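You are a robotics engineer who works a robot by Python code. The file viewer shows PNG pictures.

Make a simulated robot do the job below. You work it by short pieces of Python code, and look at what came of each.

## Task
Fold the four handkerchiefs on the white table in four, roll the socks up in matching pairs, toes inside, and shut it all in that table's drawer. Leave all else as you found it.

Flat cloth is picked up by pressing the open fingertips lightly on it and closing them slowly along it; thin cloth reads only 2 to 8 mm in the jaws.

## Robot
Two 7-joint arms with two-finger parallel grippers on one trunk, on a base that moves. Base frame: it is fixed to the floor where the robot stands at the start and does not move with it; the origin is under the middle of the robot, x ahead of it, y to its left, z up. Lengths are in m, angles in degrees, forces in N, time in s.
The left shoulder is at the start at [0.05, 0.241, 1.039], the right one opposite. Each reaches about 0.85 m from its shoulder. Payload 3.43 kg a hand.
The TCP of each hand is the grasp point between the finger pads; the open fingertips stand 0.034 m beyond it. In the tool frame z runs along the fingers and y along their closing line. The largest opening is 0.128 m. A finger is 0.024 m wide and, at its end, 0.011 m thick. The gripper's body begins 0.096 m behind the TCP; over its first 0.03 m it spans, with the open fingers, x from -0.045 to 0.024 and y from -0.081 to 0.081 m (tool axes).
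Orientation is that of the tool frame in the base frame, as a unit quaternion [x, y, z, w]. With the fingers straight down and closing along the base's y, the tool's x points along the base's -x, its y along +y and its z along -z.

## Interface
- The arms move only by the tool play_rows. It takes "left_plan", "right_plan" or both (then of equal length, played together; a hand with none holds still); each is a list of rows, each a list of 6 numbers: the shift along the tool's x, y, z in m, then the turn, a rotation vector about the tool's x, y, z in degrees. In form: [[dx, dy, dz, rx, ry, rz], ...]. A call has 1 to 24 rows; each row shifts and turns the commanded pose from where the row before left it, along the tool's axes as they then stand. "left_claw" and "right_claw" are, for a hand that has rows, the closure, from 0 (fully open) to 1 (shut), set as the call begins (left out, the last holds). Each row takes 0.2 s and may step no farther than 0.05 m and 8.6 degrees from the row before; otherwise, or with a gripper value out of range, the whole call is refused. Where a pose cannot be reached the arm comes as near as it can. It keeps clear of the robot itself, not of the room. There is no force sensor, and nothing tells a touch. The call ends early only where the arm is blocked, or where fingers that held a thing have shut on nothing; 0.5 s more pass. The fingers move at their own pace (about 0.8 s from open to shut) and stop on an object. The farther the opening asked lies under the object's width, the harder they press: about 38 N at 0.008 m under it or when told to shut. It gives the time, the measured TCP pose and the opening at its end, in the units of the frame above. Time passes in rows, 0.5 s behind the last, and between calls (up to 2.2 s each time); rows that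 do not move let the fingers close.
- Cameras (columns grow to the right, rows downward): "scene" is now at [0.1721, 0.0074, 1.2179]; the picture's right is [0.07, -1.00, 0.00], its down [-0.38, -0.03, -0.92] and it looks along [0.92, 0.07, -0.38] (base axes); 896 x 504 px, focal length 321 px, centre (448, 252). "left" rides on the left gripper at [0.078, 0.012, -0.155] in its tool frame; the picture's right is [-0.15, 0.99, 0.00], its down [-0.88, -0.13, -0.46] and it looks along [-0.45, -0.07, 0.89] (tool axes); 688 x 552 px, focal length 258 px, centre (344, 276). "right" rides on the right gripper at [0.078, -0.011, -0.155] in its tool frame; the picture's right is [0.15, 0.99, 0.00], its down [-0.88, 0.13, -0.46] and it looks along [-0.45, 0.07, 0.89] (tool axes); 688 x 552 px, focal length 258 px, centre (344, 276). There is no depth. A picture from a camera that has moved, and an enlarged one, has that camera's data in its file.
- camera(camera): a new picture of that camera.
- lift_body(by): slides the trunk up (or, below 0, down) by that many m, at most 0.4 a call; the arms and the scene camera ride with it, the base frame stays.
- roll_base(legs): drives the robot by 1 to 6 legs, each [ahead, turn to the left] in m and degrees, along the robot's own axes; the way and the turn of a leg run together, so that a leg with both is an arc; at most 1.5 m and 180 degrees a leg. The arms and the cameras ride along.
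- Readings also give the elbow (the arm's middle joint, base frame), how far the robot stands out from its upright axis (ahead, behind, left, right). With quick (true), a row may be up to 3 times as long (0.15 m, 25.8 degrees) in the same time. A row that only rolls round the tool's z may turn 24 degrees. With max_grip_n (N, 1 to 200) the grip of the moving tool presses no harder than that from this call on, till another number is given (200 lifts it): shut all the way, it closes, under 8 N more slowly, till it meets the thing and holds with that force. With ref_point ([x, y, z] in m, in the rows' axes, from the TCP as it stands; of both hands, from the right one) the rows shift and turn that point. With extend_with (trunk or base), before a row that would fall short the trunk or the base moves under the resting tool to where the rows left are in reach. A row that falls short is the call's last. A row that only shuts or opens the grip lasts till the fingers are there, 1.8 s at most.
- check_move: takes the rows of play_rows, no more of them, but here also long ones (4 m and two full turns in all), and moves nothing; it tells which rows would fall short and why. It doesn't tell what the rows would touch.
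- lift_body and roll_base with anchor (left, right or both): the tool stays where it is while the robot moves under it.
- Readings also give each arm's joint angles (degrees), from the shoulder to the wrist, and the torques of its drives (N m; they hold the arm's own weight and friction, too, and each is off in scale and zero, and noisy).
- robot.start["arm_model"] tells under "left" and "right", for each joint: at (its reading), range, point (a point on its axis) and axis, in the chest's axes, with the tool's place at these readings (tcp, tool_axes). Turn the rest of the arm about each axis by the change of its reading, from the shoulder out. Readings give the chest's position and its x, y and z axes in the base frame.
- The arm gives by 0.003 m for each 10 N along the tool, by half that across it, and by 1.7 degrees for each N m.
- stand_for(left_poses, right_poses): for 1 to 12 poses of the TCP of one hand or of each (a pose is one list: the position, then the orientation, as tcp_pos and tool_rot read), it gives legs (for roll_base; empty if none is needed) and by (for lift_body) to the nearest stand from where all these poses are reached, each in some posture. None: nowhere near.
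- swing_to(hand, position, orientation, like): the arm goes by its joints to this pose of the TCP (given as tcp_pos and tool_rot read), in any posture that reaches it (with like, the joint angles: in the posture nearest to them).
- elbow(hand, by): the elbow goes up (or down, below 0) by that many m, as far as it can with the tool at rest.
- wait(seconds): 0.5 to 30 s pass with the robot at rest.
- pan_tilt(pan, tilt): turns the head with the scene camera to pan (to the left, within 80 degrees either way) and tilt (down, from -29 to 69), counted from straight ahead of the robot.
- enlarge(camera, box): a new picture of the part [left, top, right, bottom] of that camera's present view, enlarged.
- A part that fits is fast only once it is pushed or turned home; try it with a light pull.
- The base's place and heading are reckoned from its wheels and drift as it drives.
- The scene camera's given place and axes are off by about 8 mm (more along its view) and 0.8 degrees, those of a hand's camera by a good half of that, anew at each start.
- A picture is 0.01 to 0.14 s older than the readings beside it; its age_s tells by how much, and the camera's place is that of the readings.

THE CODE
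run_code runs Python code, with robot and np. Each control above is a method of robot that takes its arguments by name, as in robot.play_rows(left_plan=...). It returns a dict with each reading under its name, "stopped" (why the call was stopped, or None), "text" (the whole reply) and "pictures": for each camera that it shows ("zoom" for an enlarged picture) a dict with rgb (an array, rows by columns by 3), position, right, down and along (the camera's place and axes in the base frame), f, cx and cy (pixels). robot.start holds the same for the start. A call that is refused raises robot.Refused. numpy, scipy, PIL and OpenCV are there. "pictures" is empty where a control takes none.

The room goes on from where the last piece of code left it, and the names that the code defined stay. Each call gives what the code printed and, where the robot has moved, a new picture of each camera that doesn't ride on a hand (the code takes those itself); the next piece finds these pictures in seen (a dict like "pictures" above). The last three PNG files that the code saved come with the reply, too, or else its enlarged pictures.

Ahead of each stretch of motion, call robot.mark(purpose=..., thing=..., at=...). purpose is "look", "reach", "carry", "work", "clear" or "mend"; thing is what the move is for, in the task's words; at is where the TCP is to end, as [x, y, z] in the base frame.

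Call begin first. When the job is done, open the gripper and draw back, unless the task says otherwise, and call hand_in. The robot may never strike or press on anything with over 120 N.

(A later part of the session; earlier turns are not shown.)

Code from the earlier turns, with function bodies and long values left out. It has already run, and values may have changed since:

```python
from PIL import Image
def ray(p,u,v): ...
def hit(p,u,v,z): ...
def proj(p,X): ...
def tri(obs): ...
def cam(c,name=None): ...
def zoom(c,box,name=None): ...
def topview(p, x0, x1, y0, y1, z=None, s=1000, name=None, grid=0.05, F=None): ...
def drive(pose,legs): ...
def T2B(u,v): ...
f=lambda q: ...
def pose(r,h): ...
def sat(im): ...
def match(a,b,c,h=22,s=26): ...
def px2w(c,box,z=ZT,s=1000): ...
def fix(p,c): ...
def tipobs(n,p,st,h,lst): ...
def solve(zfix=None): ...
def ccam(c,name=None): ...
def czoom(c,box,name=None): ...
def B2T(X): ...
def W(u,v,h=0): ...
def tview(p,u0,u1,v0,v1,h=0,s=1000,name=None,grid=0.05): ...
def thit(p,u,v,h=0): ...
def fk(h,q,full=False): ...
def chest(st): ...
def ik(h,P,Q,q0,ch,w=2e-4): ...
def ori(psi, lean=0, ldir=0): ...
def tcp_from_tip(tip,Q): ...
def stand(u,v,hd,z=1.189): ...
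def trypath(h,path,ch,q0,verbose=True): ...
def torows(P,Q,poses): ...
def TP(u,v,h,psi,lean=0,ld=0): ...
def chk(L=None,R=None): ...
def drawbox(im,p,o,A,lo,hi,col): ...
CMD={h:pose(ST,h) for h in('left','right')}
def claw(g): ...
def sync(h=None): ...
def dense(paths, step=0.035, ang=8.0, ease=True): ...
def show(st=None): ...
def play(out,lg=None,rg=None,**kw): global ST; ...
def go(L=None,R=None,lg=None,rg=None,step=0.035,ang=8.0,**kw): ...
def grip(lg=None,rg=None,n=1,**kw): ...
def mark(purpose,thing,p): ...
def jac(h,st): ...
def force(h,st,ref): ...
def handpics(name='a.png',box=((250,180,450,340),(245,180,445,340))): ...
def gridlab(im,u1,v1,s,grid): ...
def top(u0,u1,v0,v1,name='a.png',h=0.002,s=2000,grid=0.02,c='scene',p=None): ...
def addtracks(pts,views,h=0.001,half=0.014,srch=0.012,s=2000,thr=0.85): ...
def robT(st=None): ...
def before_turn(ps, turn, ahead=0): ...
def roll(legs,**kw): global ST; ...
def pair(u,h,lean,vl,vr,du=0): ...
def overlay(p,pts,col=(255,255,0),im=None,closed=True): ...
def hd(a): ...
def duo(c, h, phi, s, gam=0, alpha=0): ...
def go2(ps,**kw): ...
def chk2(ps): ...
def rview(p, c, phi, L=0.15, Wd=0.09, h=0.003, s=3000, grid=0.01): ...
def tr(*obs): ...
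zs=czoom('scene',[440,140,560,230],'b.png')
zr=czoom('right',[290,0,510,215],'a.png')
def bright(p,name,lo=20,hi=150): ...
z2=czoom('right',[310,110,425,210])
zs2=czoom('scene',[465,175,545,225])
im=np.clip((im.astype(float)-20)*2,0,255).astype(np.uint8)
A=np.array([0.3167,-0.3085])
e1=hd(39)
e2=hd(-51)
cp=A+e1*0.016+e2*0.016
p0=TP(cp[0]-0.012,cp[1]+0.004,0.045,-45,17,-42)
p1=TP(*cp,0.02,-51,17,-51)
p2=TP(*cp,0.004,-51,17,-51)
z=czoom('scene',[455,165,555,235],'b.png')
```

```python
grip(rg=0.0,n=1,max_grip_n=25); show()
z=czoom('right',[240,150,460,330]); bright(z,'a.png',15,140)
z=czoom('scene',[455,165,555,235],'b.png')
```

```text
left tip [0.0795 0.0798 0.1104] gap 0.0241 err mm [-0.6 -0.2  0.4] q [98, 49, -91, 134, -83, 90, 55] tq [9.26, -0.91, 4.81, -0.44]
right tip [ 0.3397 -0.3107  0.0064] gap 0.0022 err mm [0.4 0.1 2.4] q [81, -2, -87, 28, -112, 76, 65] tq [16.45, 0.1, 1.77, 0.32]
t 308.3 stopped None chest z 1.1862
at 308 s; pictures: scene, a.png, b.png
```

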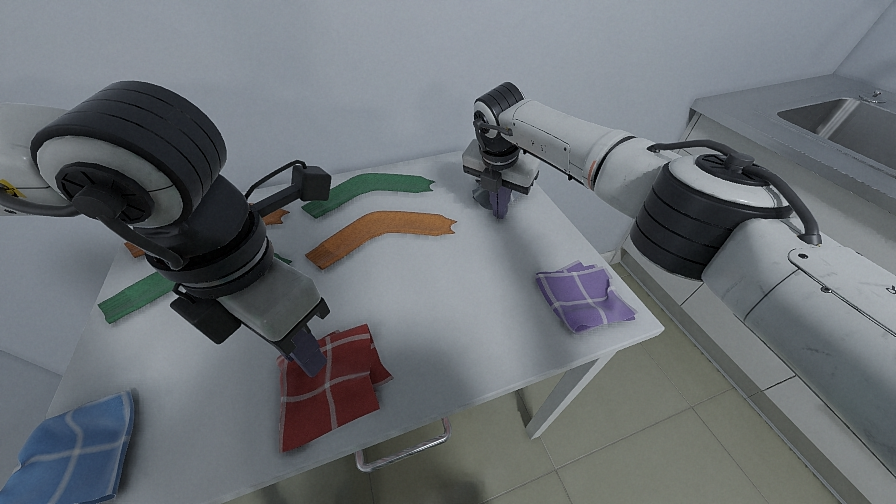

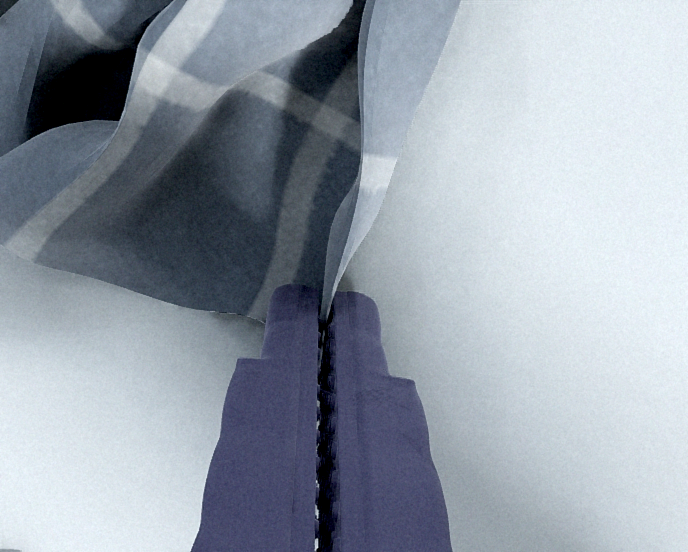

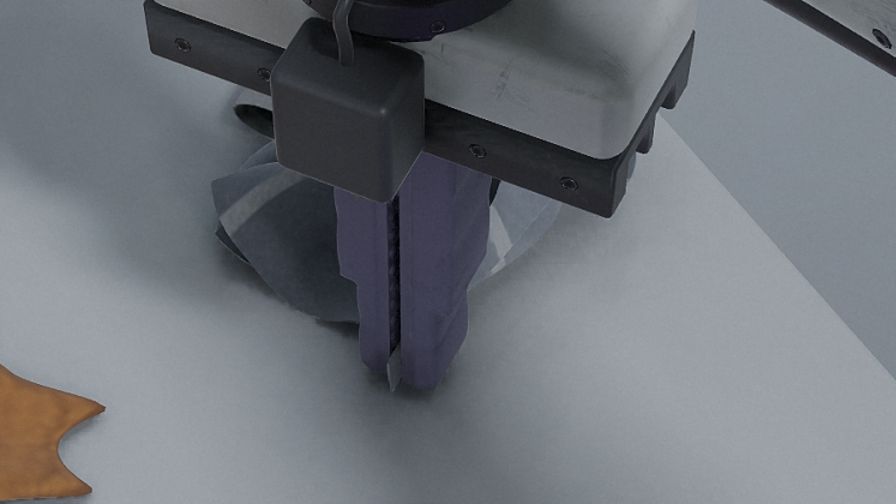

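```python
R=[TP(0.325,-0.31,0.10,-40,22,-30),TP(0.29,-0.30,0.24,0,32,-5),TP(0.24,-0.26,0.36,45,40,5),TP(0.17,-0.18,0.385,80,40,10)]
L=[CMD['left'],TP(0.085,0.08,0.12,-60,15,-70),TP(0.11,0.06,0.135,-75,40,-80),TP(0.13,0.03,0.15,-85,60,-85)]
r=chk(L=L,R=R)
if 'every row' in r['text']:
    mark('work','grey handkerchief',R[-1])
    go(L=L,R=R,step=0.035); show()
    pl=ccam('left','b.png'); pr=ccam('right','c.png')
```

```text
left hand would fall short: row 3, 4 (row 3: joint 4 at its end (1 is at the shoulder); short by 0.02 m and 25.0 degrees; another posture of the arm reaches the last pose; with extend_with the robot looks for a place from which the rows are in reach)
at 308 s; pictures: scene
```

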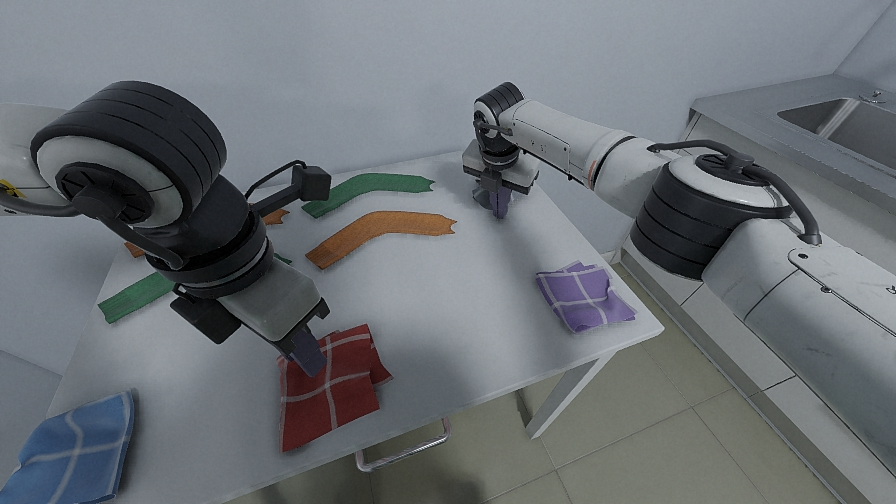

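```python
R=[TP(0.325,-0.31,0.10,-40,22,-30),TP(0.29,-0.30,0.24,0,32,-5),TP(0.24,-0.26,0.36,45,40,5),TP(0.18,-0.19,0.385,80,40,10)]
L=[TP(0.11,0.07,0.11,-58,5,-80),TP(0.15,0.05,0.12,-70,20,-90),TP(0.17,0.02,0.135,-82,40,-92),TP(0.18,0.0,0.15,-92,60,-92)]
r=chk(L=L,R=R)
if 'every row' in r['text']:
    mark('work','grey handkerchief',R[-1])
    go(L=L,R=R,step=0.035); show()
    pl=ccam('left','b.png'); pr=ccam('right','c.png')
```

```text
every row is in reach
left tip [0.1804 0.0002 0.1501] gap 0.0241 err mm [0.4 0.1 0.2] q [70, 77, -80, 121, -55, 36, -53] tq [8.05, 2.53, 6.02, 1.22]
right tip [ 0.1801 -0.19    0.3852] gap 0.0022 err mm [0.  0.2 0.3] q [113, 35, -70, 107, -90, 88, -24] tq [11.61, -0.78, 6.03, -3.0]
t 312.4 stopped None chest z 1.1875
at 314 s; pictures: scene, b.png, c.png
```

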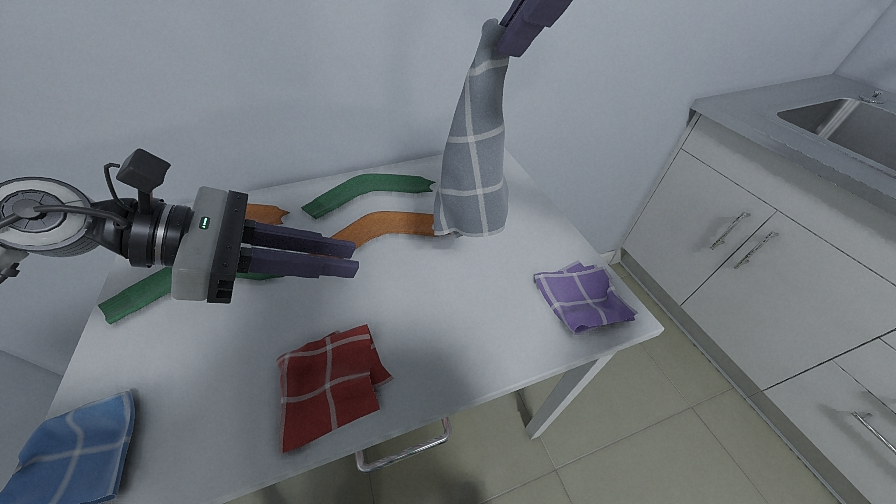

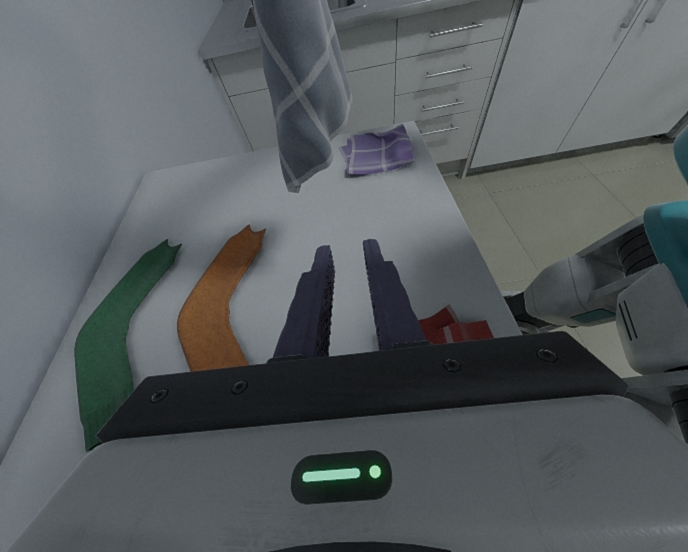

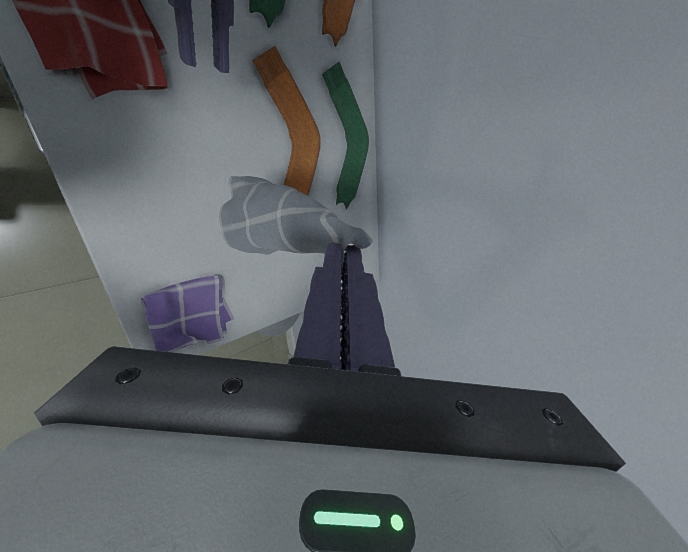

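```python
zs=czoom('scene',[360,5,620,255]); bright(zs,'a.png',30,200)
zl=czoom('left',[200,0,420,205]); bright(zl,'b.png',30,170)
zr=czoom('right',[205,150,395,290]); bright(zr,'c.png',30,190)
```

```text
at 316 s; pictures: a.png, b.png, c.png
```

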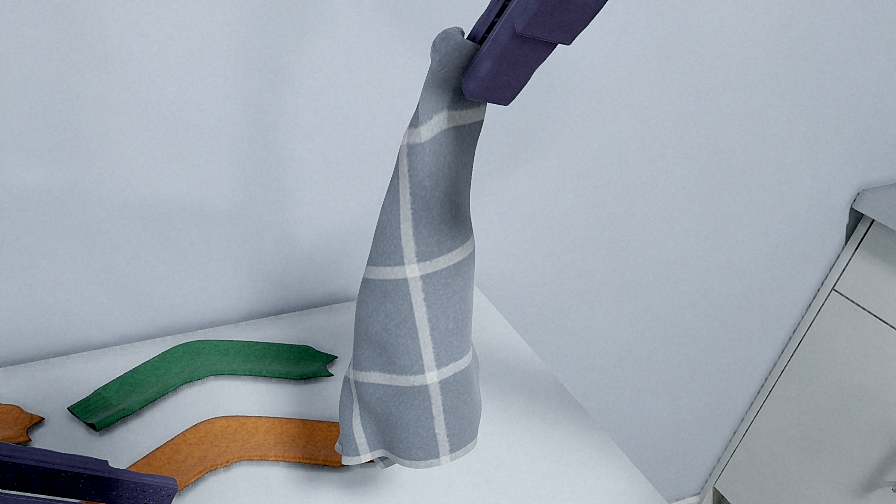

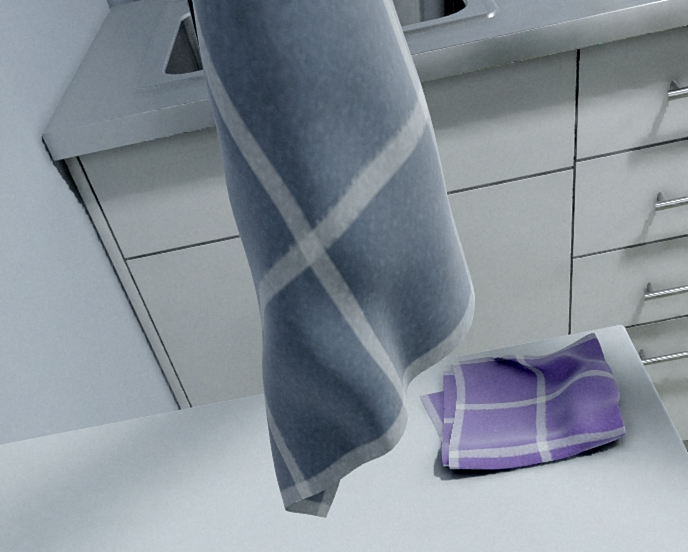

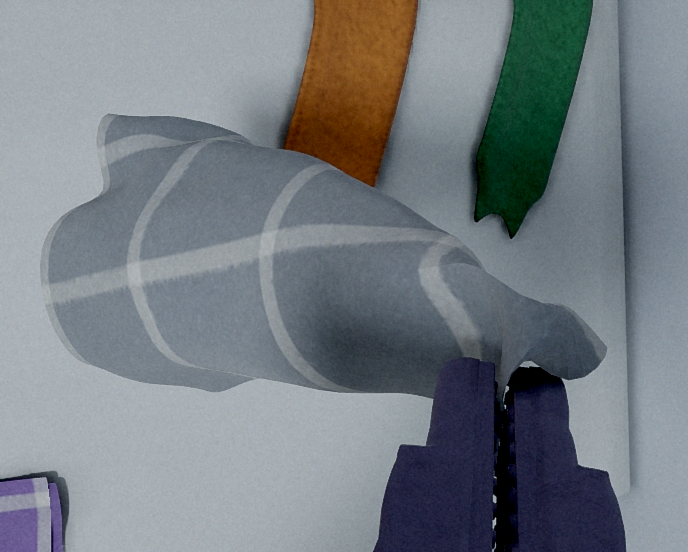

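```python
R=[TP(0.18,-0.185,0.385,130,40,10),TP(0.18,-0.18,0.385,180,40,5)]
r=chk(R=R)
if 'every row' in r['text']:
    go(R=R,step=0.035); show()
    zs=czoom('scene',[360,5,620,275]); bright(zs,'a.png',30,200)
    zl=czoom('left',[200,0,460,230]); bright(zl,'b.png',30,170)
    pr=ccam('right','c.png')
```

```text
every row is in reach
left tip [0.1799 0.0002 0.1501] gap 0.0241 err mm [-0.   0.1  0.3] q [70, 77, -80, 121, -55, 36, -53] tq [7.51, 2.82, 6.06, 1.03]
right tip [ 0.1798 -0.1801  0.3852] gap 0.0022 err mm [-0.1 -0.1  0.3] q [115, 32, -72, 107, -92, 89, -122] tq [11.75, -0.73, 5.16, -2.85]
t 319.2 stopped None chest z 1.187
at 321 s; pictures: scene, a.png, b.png, c.png
```

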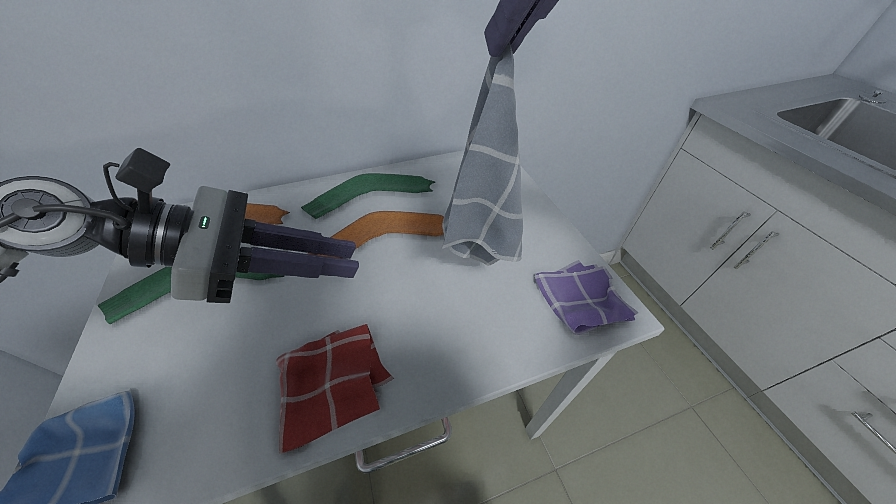

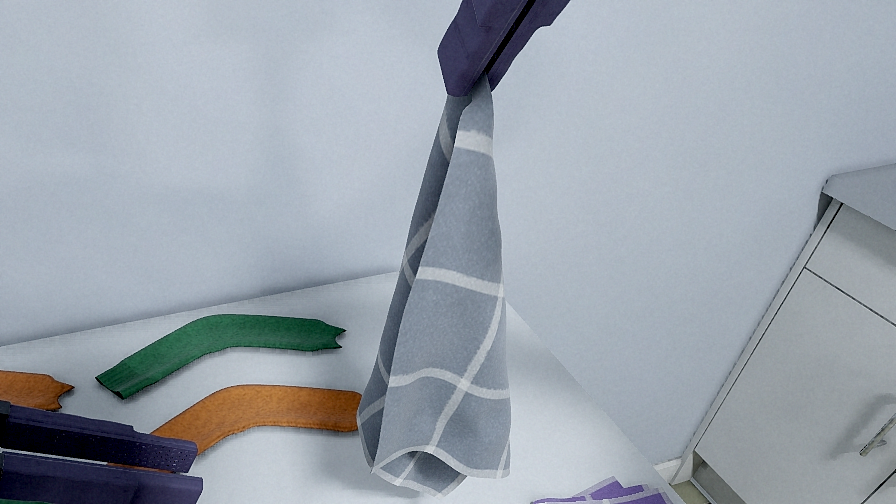

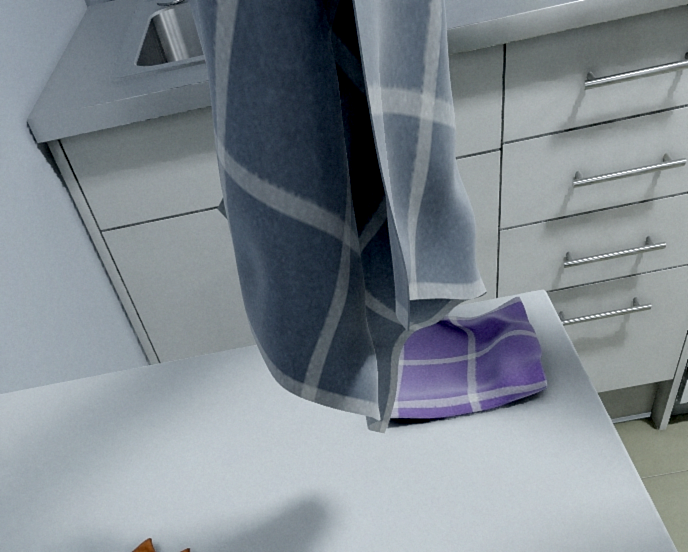

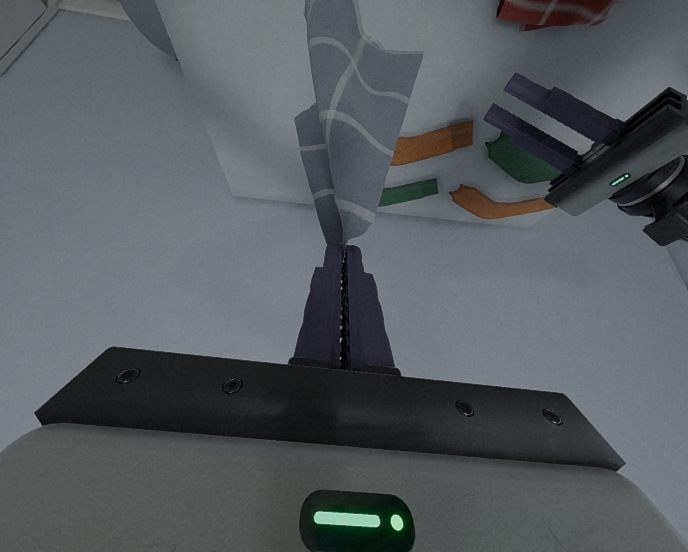

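```python
zr=czoom('right',[320,10,440,130]); bright(zr,'c.png',30,190)
zs=czoom('scene',[425,195,535,275]); bright(zs,'a.png',30,200)
zl=czoom('left',[315,60,405,170]); bright(zl,'b.png',20,170)
```

```text
at 324 s; pictures: c.png, a.png, b.png
```

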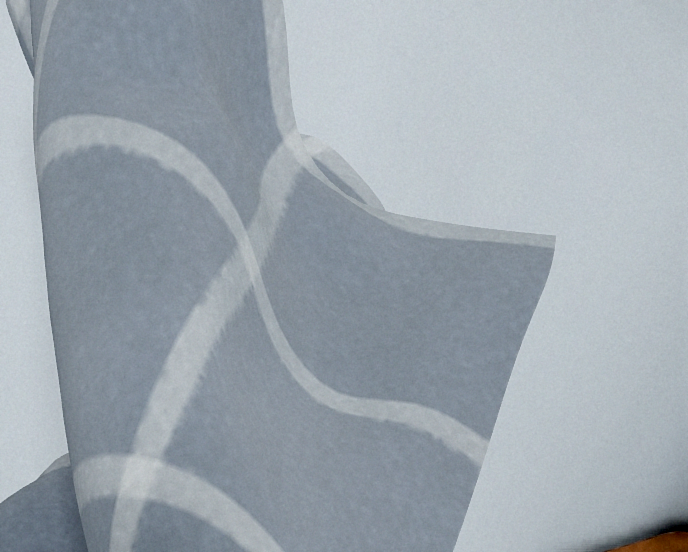

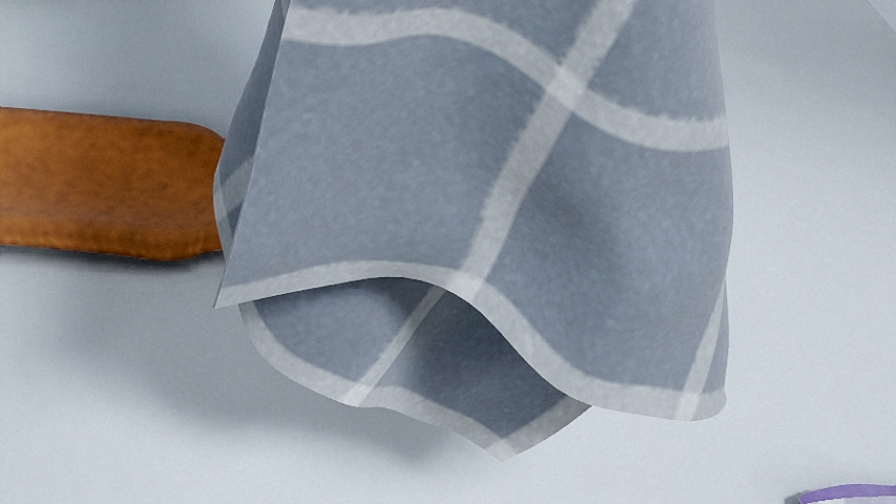

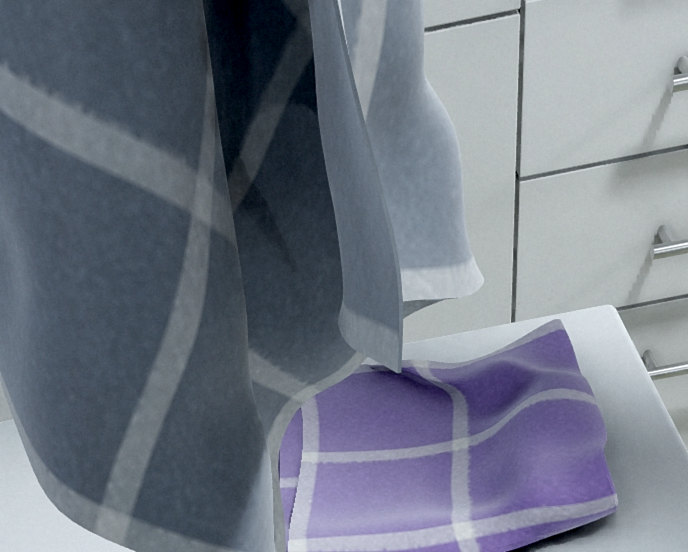

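```python
Bc=tr((zr,555,236),(zs,214,308),(zl,401,373))
tr((zr,555,236),(zs,214,308))
print('AB stripe'); Bs=tr((zr,484,452),(zs,283,22))
print('BC stripe'); Bt=tr((zr,297,140),(zs,473,305))
print('BC bend'); Bm=tr((zr,390,212),(zs,385,276),(zl,340,330))
print('C'); tr((zs,505,461),(zl,278,585))
```

```text
[ 0.1419 -0.1111  0.1806] [[-0.5, -4.0], [-2.7, -0.8], [-1.5, -1.5]]
[ 0.1417 -0.1112  0.181 ] [[-0.6, -3.4], [-2.1, -2.1]]
AB stripe
[ 0.1491 -0.1279  0.2435] [[0.0, 0.2], [0.1, 0.1]]
BC stripe
[ 0.1401 -0.1677  0.165 ] [[-2.8, -10.5], [-6.1, -5.6]]
BC bend
[ 0.1475 -0.1478  0.1715] [[-12.8, -5.5], [-16.7, 0.2], [4.4, -6.1]]
C
[ 0.1649 -0.1985  0.0724] [[2.9, -11.1], [7.4, 7.4]]
at 324 s; pictures: none, as the robot has not moved
```

```python
def pose_dir(tipT,lean,ld,psi=None):
    return TP(*tipT,ld if psi is None else psi,lean,ld)
dBC=np.array([np.sin(np.radians(75))*hd(-86)[0],np.sin(np.radians(75))*hd(-86)[1],-np.cos(np.radians(75))])
dBA=(Bs-Bc)/np.linalg.norm(Bs-Bc)
tipB=Bc+0.030*dBC+0.015*dBA+np.array([0.0,0,0]); print(tipB)
L=[pose_dir(tipB-0.075*dBC,73,-86),pose_dir(tipB-0.035*dBC,75,-86),pose_dir(tipB,75,-86)]
r=chk(L=L)
if 'every row' in r['text']:
    mark('reach','grey handkerchief',L[-1])
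    go(L=L,lg=0.034,step=[0.025,0.02,0.013]); show()
    zs=czoom('scene',[400,175,535,275]); bright(zs,'a.png',30,200)
    zl=czoom('left',[260,150,440,330]); bright(zl,'b.png',20,170)
```

```text
[ 0.1455 -0.1439  0.1872]
every row is in reach
left tip [ 0.1459 -0.1442  0.1877] gap 0.0342 err mm [ 0.4 -0.4  0.6] q [64, 56, -79, 126, -120, 15, 12] tq [8.99, 1.52, 6.19, 2.64]
right tip [ 0.1799 -0.1803  0.3851] gap 0.0022 err mm [-0.  -0.3  0.2] q [115, 32, -72, 107, -92, 89, -122] tq [12.47, 0.06, 6.01, -2.43]
t 326.4 stopped None chest z 1.187
at 326 s; pictures: scene, a.png, b.png
```

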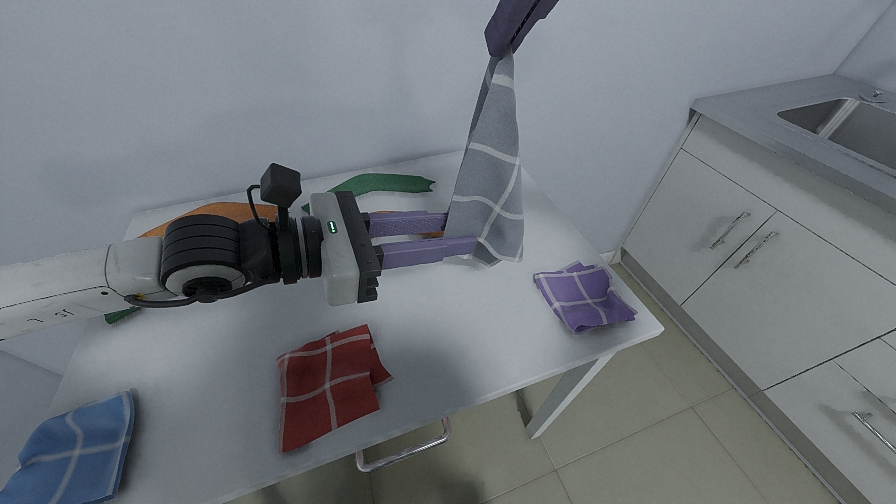

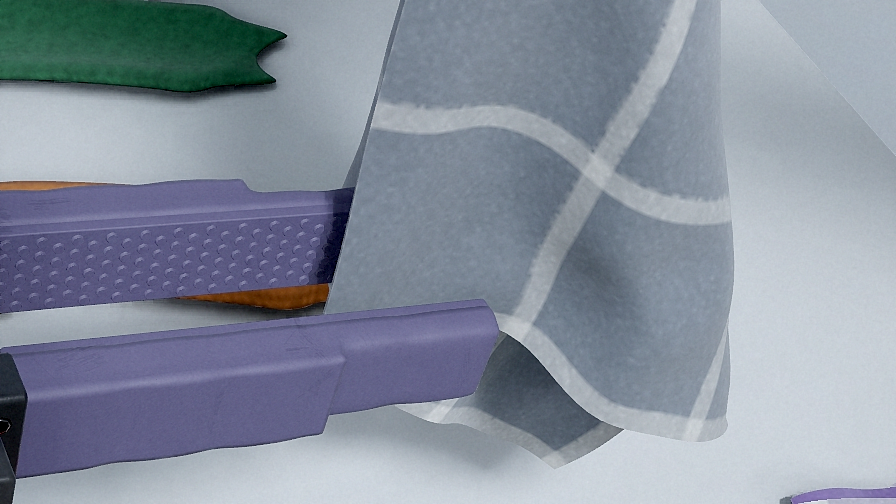

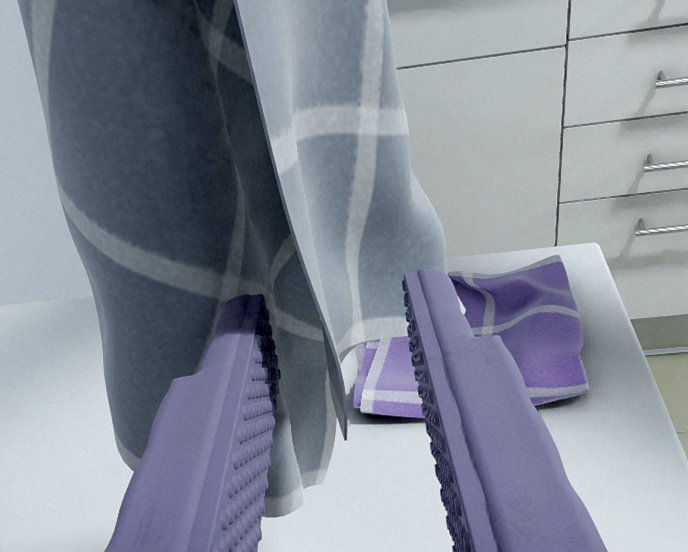

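```python
def handpts(ps):
    P,Q=ps; pts=[]
    for x in(-0.045,0.024):
        for y in(-0.081,0,0.081):
            for z in(-0.096,-0.126,-0.16): pts.append([x,y,z])
    for x in(0.06,0.102):
        for y in(-0.03,0.03):
            for z in(-0.135,-0.185): pts.append([x,y,z])
    for z in(0.034,0,-0.05): pts.append([0,0,z])
    return P+Q.apply(pts)
def hclear(Ls,Rs):
    o=dense({'left':[CMD['left']]+Ls,'right':[CMD['right']]+Rs},0.02,5)
    return [round(float(np.linalg.norm(handpts(a)[:,None]-handpts(b)[None],axis=2).min()),3) for a,b in zip(o['left'],o['right'])]
Ls=[TP(0.125,-0.095,0.215,-87,55,-85),TP(0.09,-0.05,0.255,-89,32,-80),duo((0.05,-0.145),0.28,90,0.112,12,8)[0]]
Rs=[TP(0.15,-0.22,0.375,150,32,15),TP(0.105,-0.25,0.33,118,22,35),duo((0.05,-0.145),0.28,90,0.112,12,8)[1]]
tipof=lambda p:B2T(p[0]+p[1].apply([0,0,.034]))
print([round(np.linalg.norm(tipof(a)-tipof(b)),3) for a,b in zip(Ls,Rs)],hclear(Ls,Rs))
r=chk(L=Ls,R=Rs)
if 'every row' in r['text']:
    grip(lg=0.0,max_grip_n=28); show()
    zl=czoom('left',[260,150,440,330]); bright(zl,'b.png',20,170)
```

```text
[np.float64(0.205), np.float64(0.214), np.float64(0.224)] [0.176, 0.175, 0.176, 0.176, 0.177, 0.178, 0.179, 0.179, 0.18, 0.172, 0.165, 0.159, 0.152, 0.145, 0.134, 0.125, 0.119, 0.111, 0.102, 0.095]
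every row is in reach
left tip [ 0.1461 -0.1441  0.1879] gap 0.0017 err mm [ 0.6 -0.3  0.8] q [64, 56, -79, 126, -120, 15, 12] tq [9.1, 1.64, 5.71, 2.36]
right tip [ 0.1798 -0.1802  0.3851] gap 0.0022 err mm [-0.1 -0.2  0.2] q [115, 32, -72, 107, -92, 89, -122] tq [12.45, -0.75, 5.5, -2.67]
t 327.9 stopped None chest z 1.187
at 328 s; pictures: scene, b.png
```

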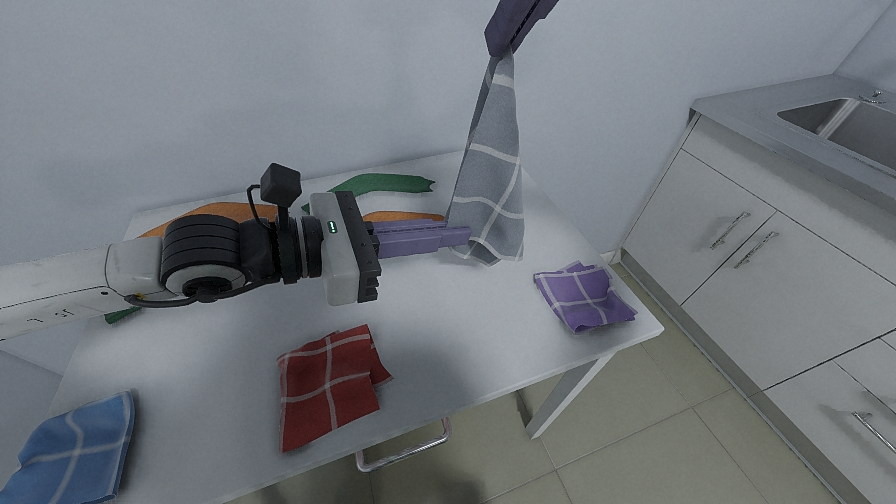

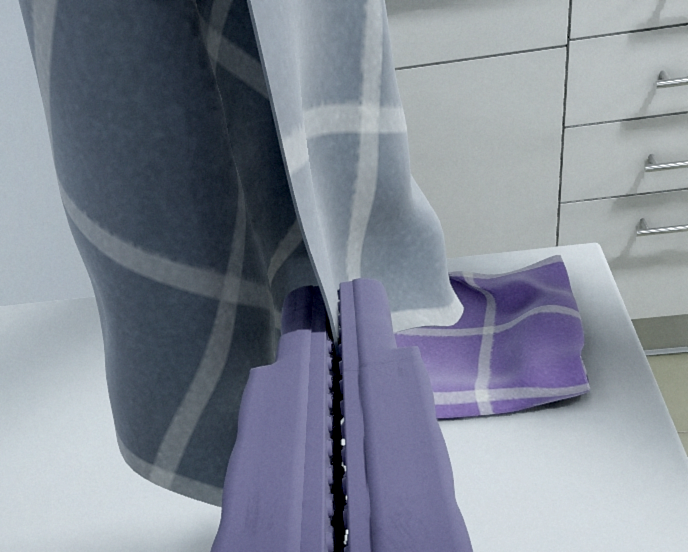

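```python
def duo2(c,h,s,alpha,gl=6,gr=16,phi=90):
    return duo(c,h,phi,s,gl,alpha)[0],duo(c,h,phi,s,gr,alpha)[1]
f=duo2((0.05,-0.145),0.28,0.112,8)
Ls[-1],Rs[-1]=f
mark('work','grey handkerchief',f[1])
go(L=Ls,R=Rs,step=0.03); show()
zs=czoom('scene',[380,130,720,420],'a.png')
pl=ccam('left');pr=ccam('right')
Image.fromarray(np.hstack([pl['rgb'],pr['rgb']])).save('b.png')
```

```text
left tip [ 0.0501 -0.0334  0.2808] gap 0.0017 err mm [ 0.  -0.5  0.8] q [120, 25, -79, 117, -65, 96, 25] tq [9.08, 1.1, 4.61, -2.77]
right tip [ 0.0491 -0.2559  0.28  ] gap 0.0022 err mm [-0.9  1.1  0. ] q [107, 53, -75, 109, -63, 97, -47] tq [11.21, -0.39, 5.35, -2.44]
t 331.1 stopped None chest z 1.1869
at 333 s; pictures: scene, a.png, b.png
```

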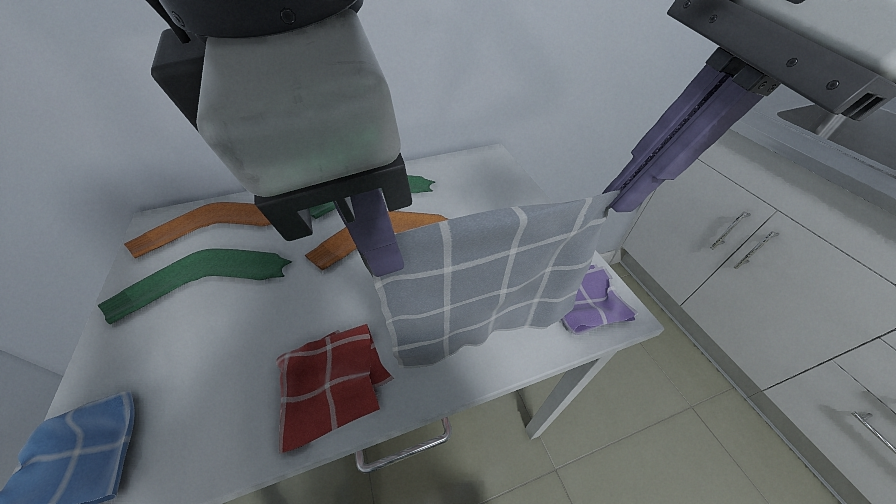

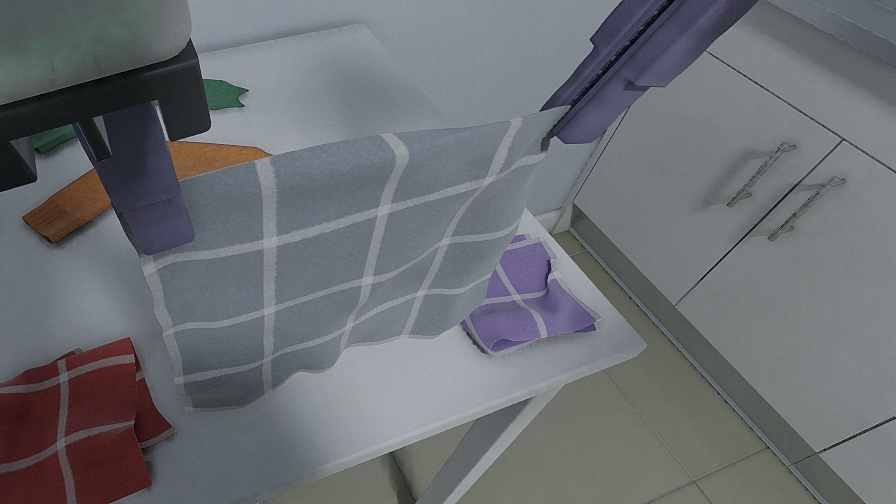

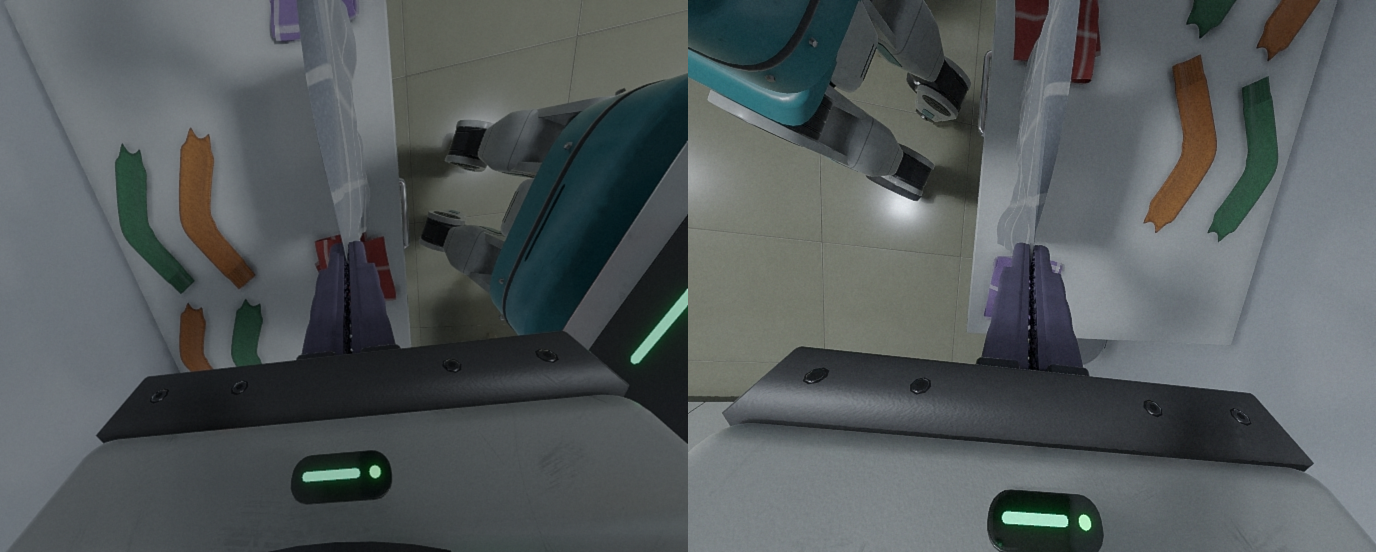

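```python
zs=czoom('scene',[500,180,650,350]); bright(zs,'a.png',40,220)
zr=czoom('right',[270,100,420,280]); bright(zr,'b.png',40,220)
```

```text
at 333 s; pictures: a.png, b.png
```

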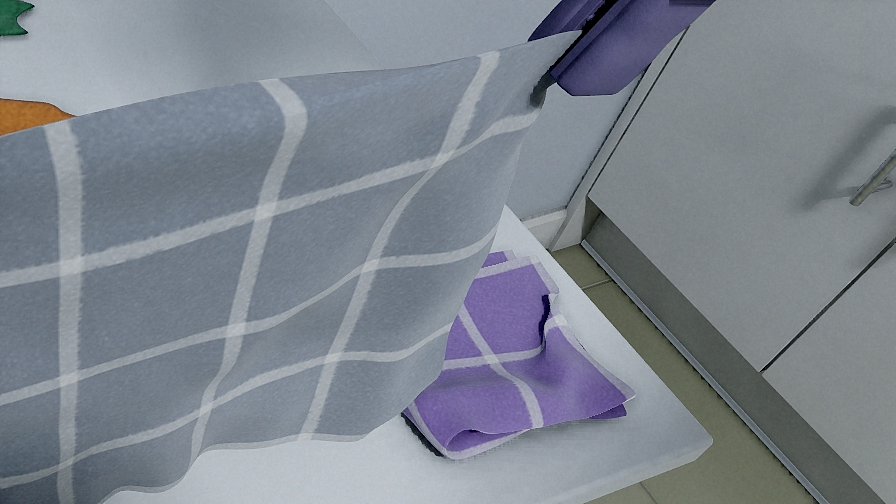

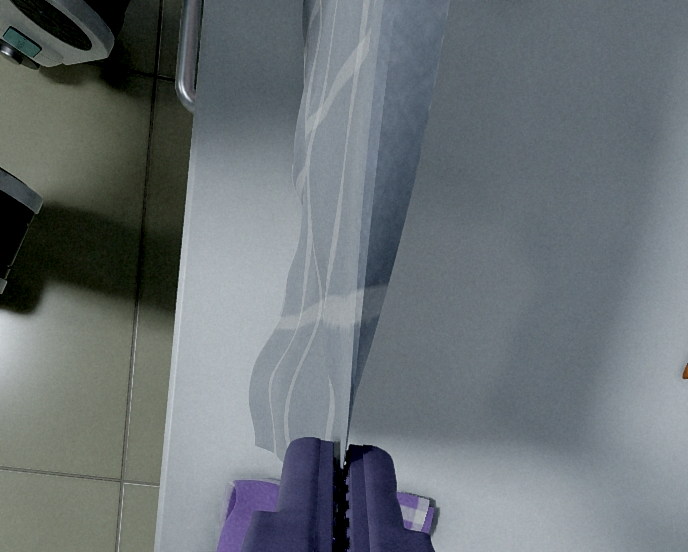

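```python
v0=-0.147
ps=[duo2((0.062,v0),0.247,0.113,6),duo2((0.105,v0),0.215,0.113,4),duo2((0.165,v0),0.172,0.113,2),duo2((0.215,v0),0.13,0.113,2),duo2((0.228,v0),0.112,0.113,5)]
r=chk2(ps)
if 'every row' in r['text']:
    go2(ps,step=0.022); show()
    top(0.0,0.30,-0.32,0.04,'a.png',s=2400)
    pl=ccam('left');pr=ccam('right')
    Image.fromarray(np.hstack([pl['rgb'],pr['rgb']])).save('b.png')
```

```text
every row is in reach
left tip [ 0.2279 -0.0354  0.1131] gap 0.0017 err mm [ 0.1 -1.2  1.1] q [98, 33, -94, 99, -88, 83, -4] tq [12.51, 0.11, 5.3, -0.7]
right tip [ 0.227  -0.2584  0.1116] gap 0.0022 err mm [-1.   1.6 -0.4] q [90, 27, -86, 69, -78, 84, -69] tq [16.7, 1.73, 5.64, -0.94]
t 336.4 stopped None chest z 1.186
at 337 s; pictures: scene, a.png, b.png
```

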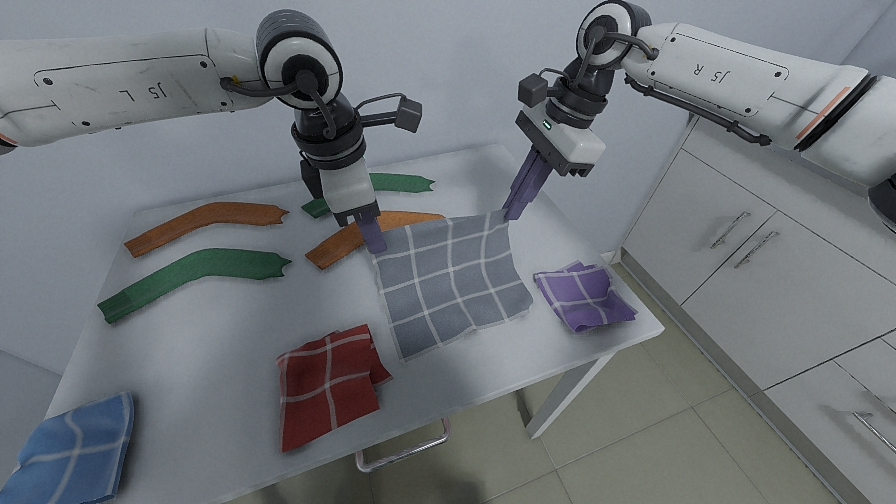

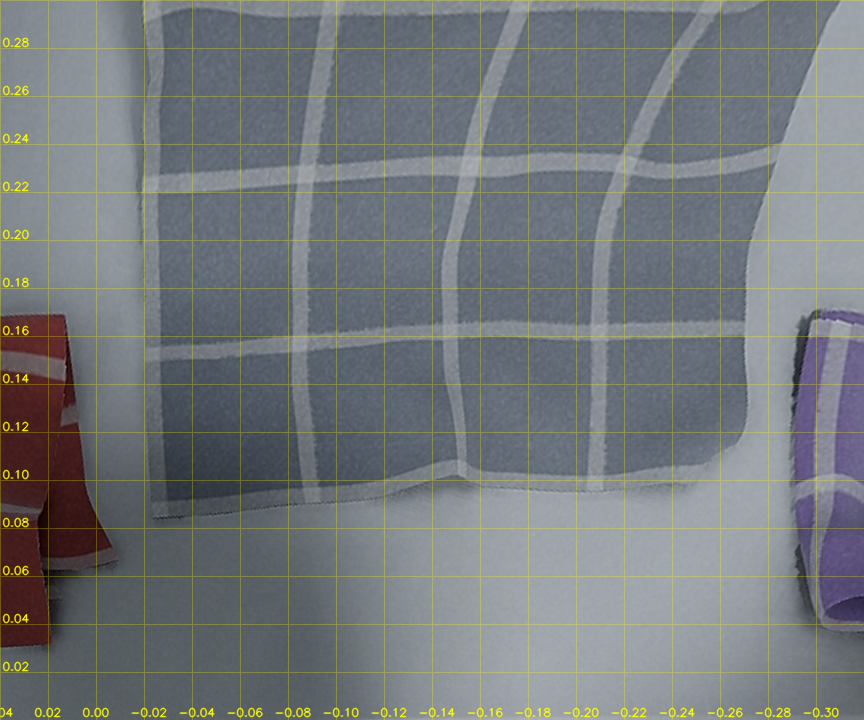

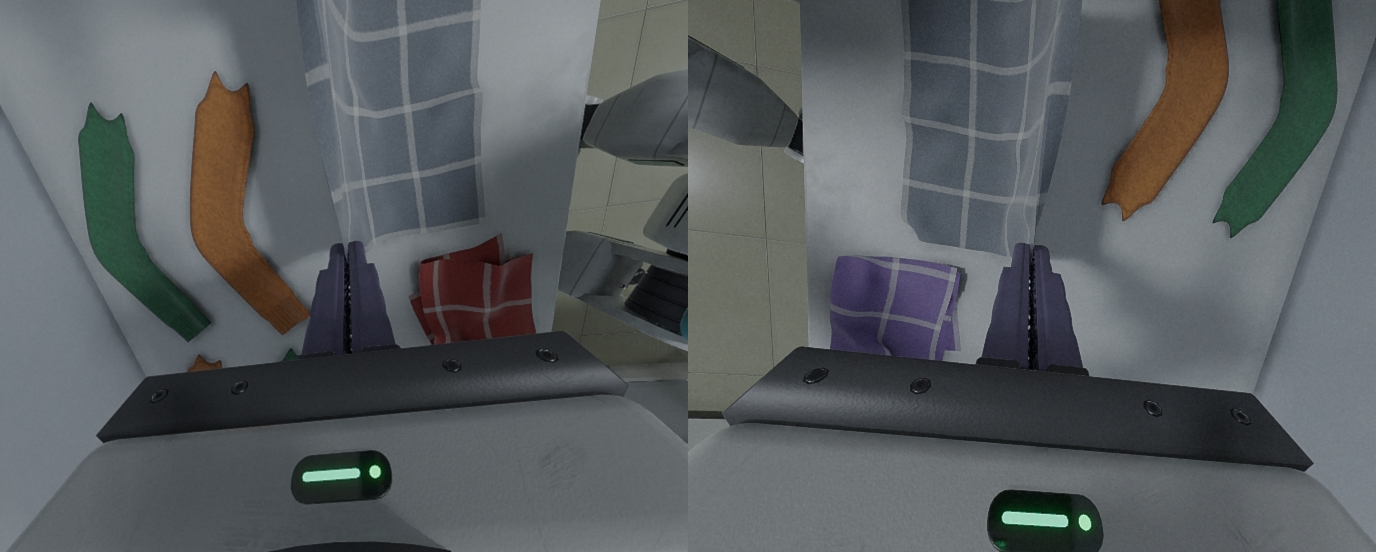

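```python
ph=93.4
ps=[duo2((0.20,-0.151),0.102,0.1112,14,phi=91.5),duo2((0.16,-0.156),0.07,0.1112,26,phi=ph),duo2((0.135,-0.159),0.038,0.1112,34,phi=ph),duo2((0.124,-0.160),0.02,0.1112,38,phi=ph)]
r=chk2(ps)
if 'every row' in r['text']:
    go2(ps,step=0.02); show()
    zl=czoom('left',[180,60,420,290]); zr=czoom('right',[280,60,520,290])
    a=top(0.06,0.26,-0.15,0.02,None,s=3000,grid=0.01,p=zl); b=top(0.06,0.26,-0.32,-0.15,None,s=3000,grid=0.01,p=zr)
    Image.fromarray(np.hstack([a,b])).save('a.png')
```

```text
every row is in reach
left tip [ 0.1178 -0.0492  0.0201] gap 0.0017 err mm [ 0.4 -0.2  0.1] q [91, 7, -116, 127, -131, 98, 56] tq [10.76, 0.34, 4.2, 1.3]
right tip [ 0.1296 -0.2704  0.0196] gap 0.0022 err mm [-1.   0.5 -0.5] q [70, 66, -91, 121, -117, 37, -56] tq [10.17, 2.55, 5.85, 0.61]
t 338.9 stopped None chest z 1.1845
at 339 s; pictures: scene, a.png
```

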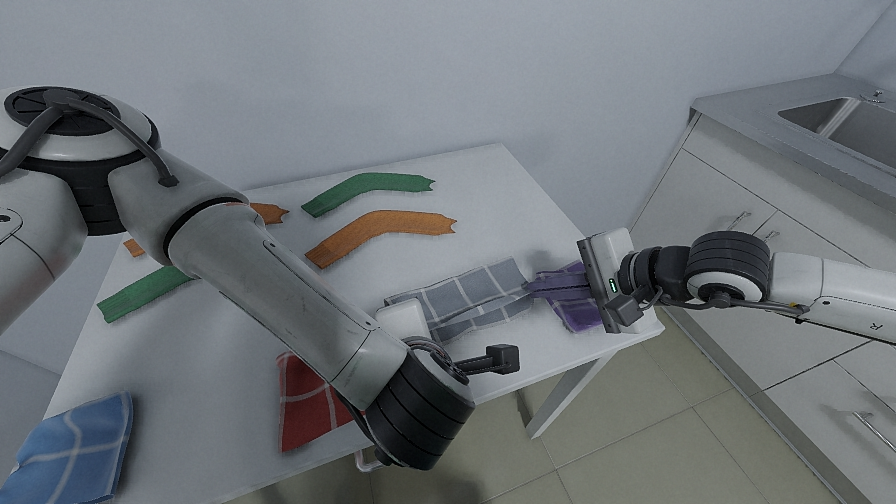

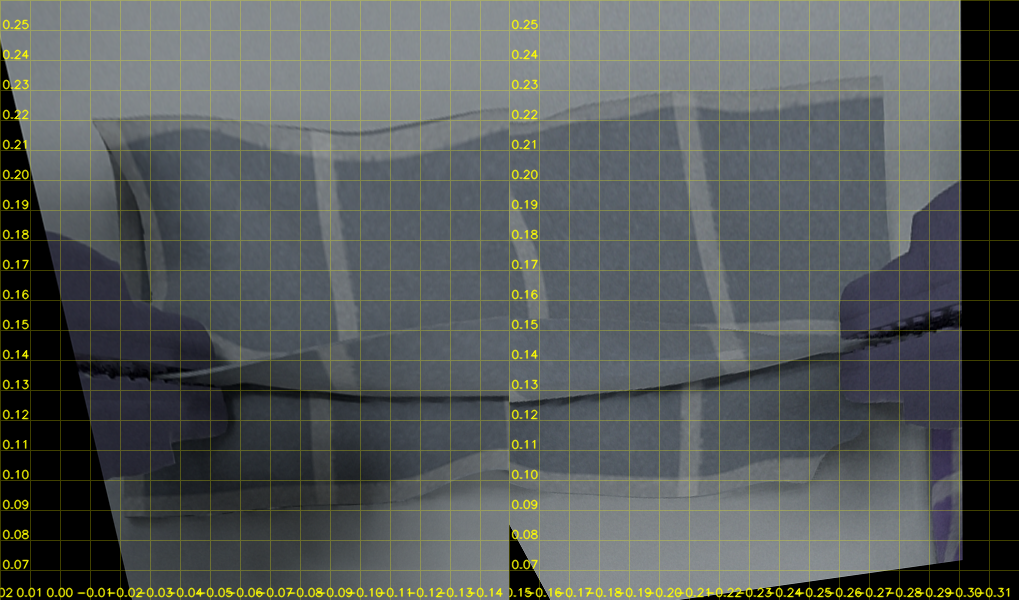

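```python
a=duo2((0.121,-0.160),0.020,0.109,40,phi=ph); b=duo2((0.085,-0.162),0.058,0.116,36,phi=ph)
L=[a[0],b[0],TP(0.10,0.04,0.10,-70,15,0),TP(0.13,0.16,0.11,-40)]
R=[a[1],b[1],TP(0.10,-0.20,0.085,55,15,0),TP(0.148,-0.06,0.06,3)]
r=chk(L=L,R=R); print(min(hclear(L,R)))
if 'every row' in r['text']:
    mark('clear','grey handkerchief',R[1])
    go(L=L[:2],R=R[:2],lg=0.024,rg=0.024,step=[0.0018,0.018],max_grip_n=200)
    mark('reach','grey handkerchief',R[-1])
    go(L=L[2:],R=R[2:],rg=0.060,step=0.04); show()
    top(0.02,0.28,-0.34,0.04,'b.png',s=2400)
    z=czoom('right',[220,90,480,330],'c.png')
    top(0.06,0.25,-0.19,0.01,'a.png',s=4200,grid=0.01,p=z)
```

```text
every row is in reach
0.042
left tip [0.1306 0.1605 0.1105] gap 0.0238 err mm [0.7 0.6 0.5] q [101, 67, -95, 132, -83, 91, 44] tq [7.85, -2.17, 4.38, -0.43]
right tip [ 0.1469 -0.06    0.0593] gap 0.0602 err mm [-0.9  0.1 -0.7] q [82, 2, -83, 84, -99, 96, 58] tq [14.29, -1.22, 5.95, 0.24]
t 343.6 stopped None chest z 1.1867
at 344 s; pictures: scene, b.png, c.png, a.png
```

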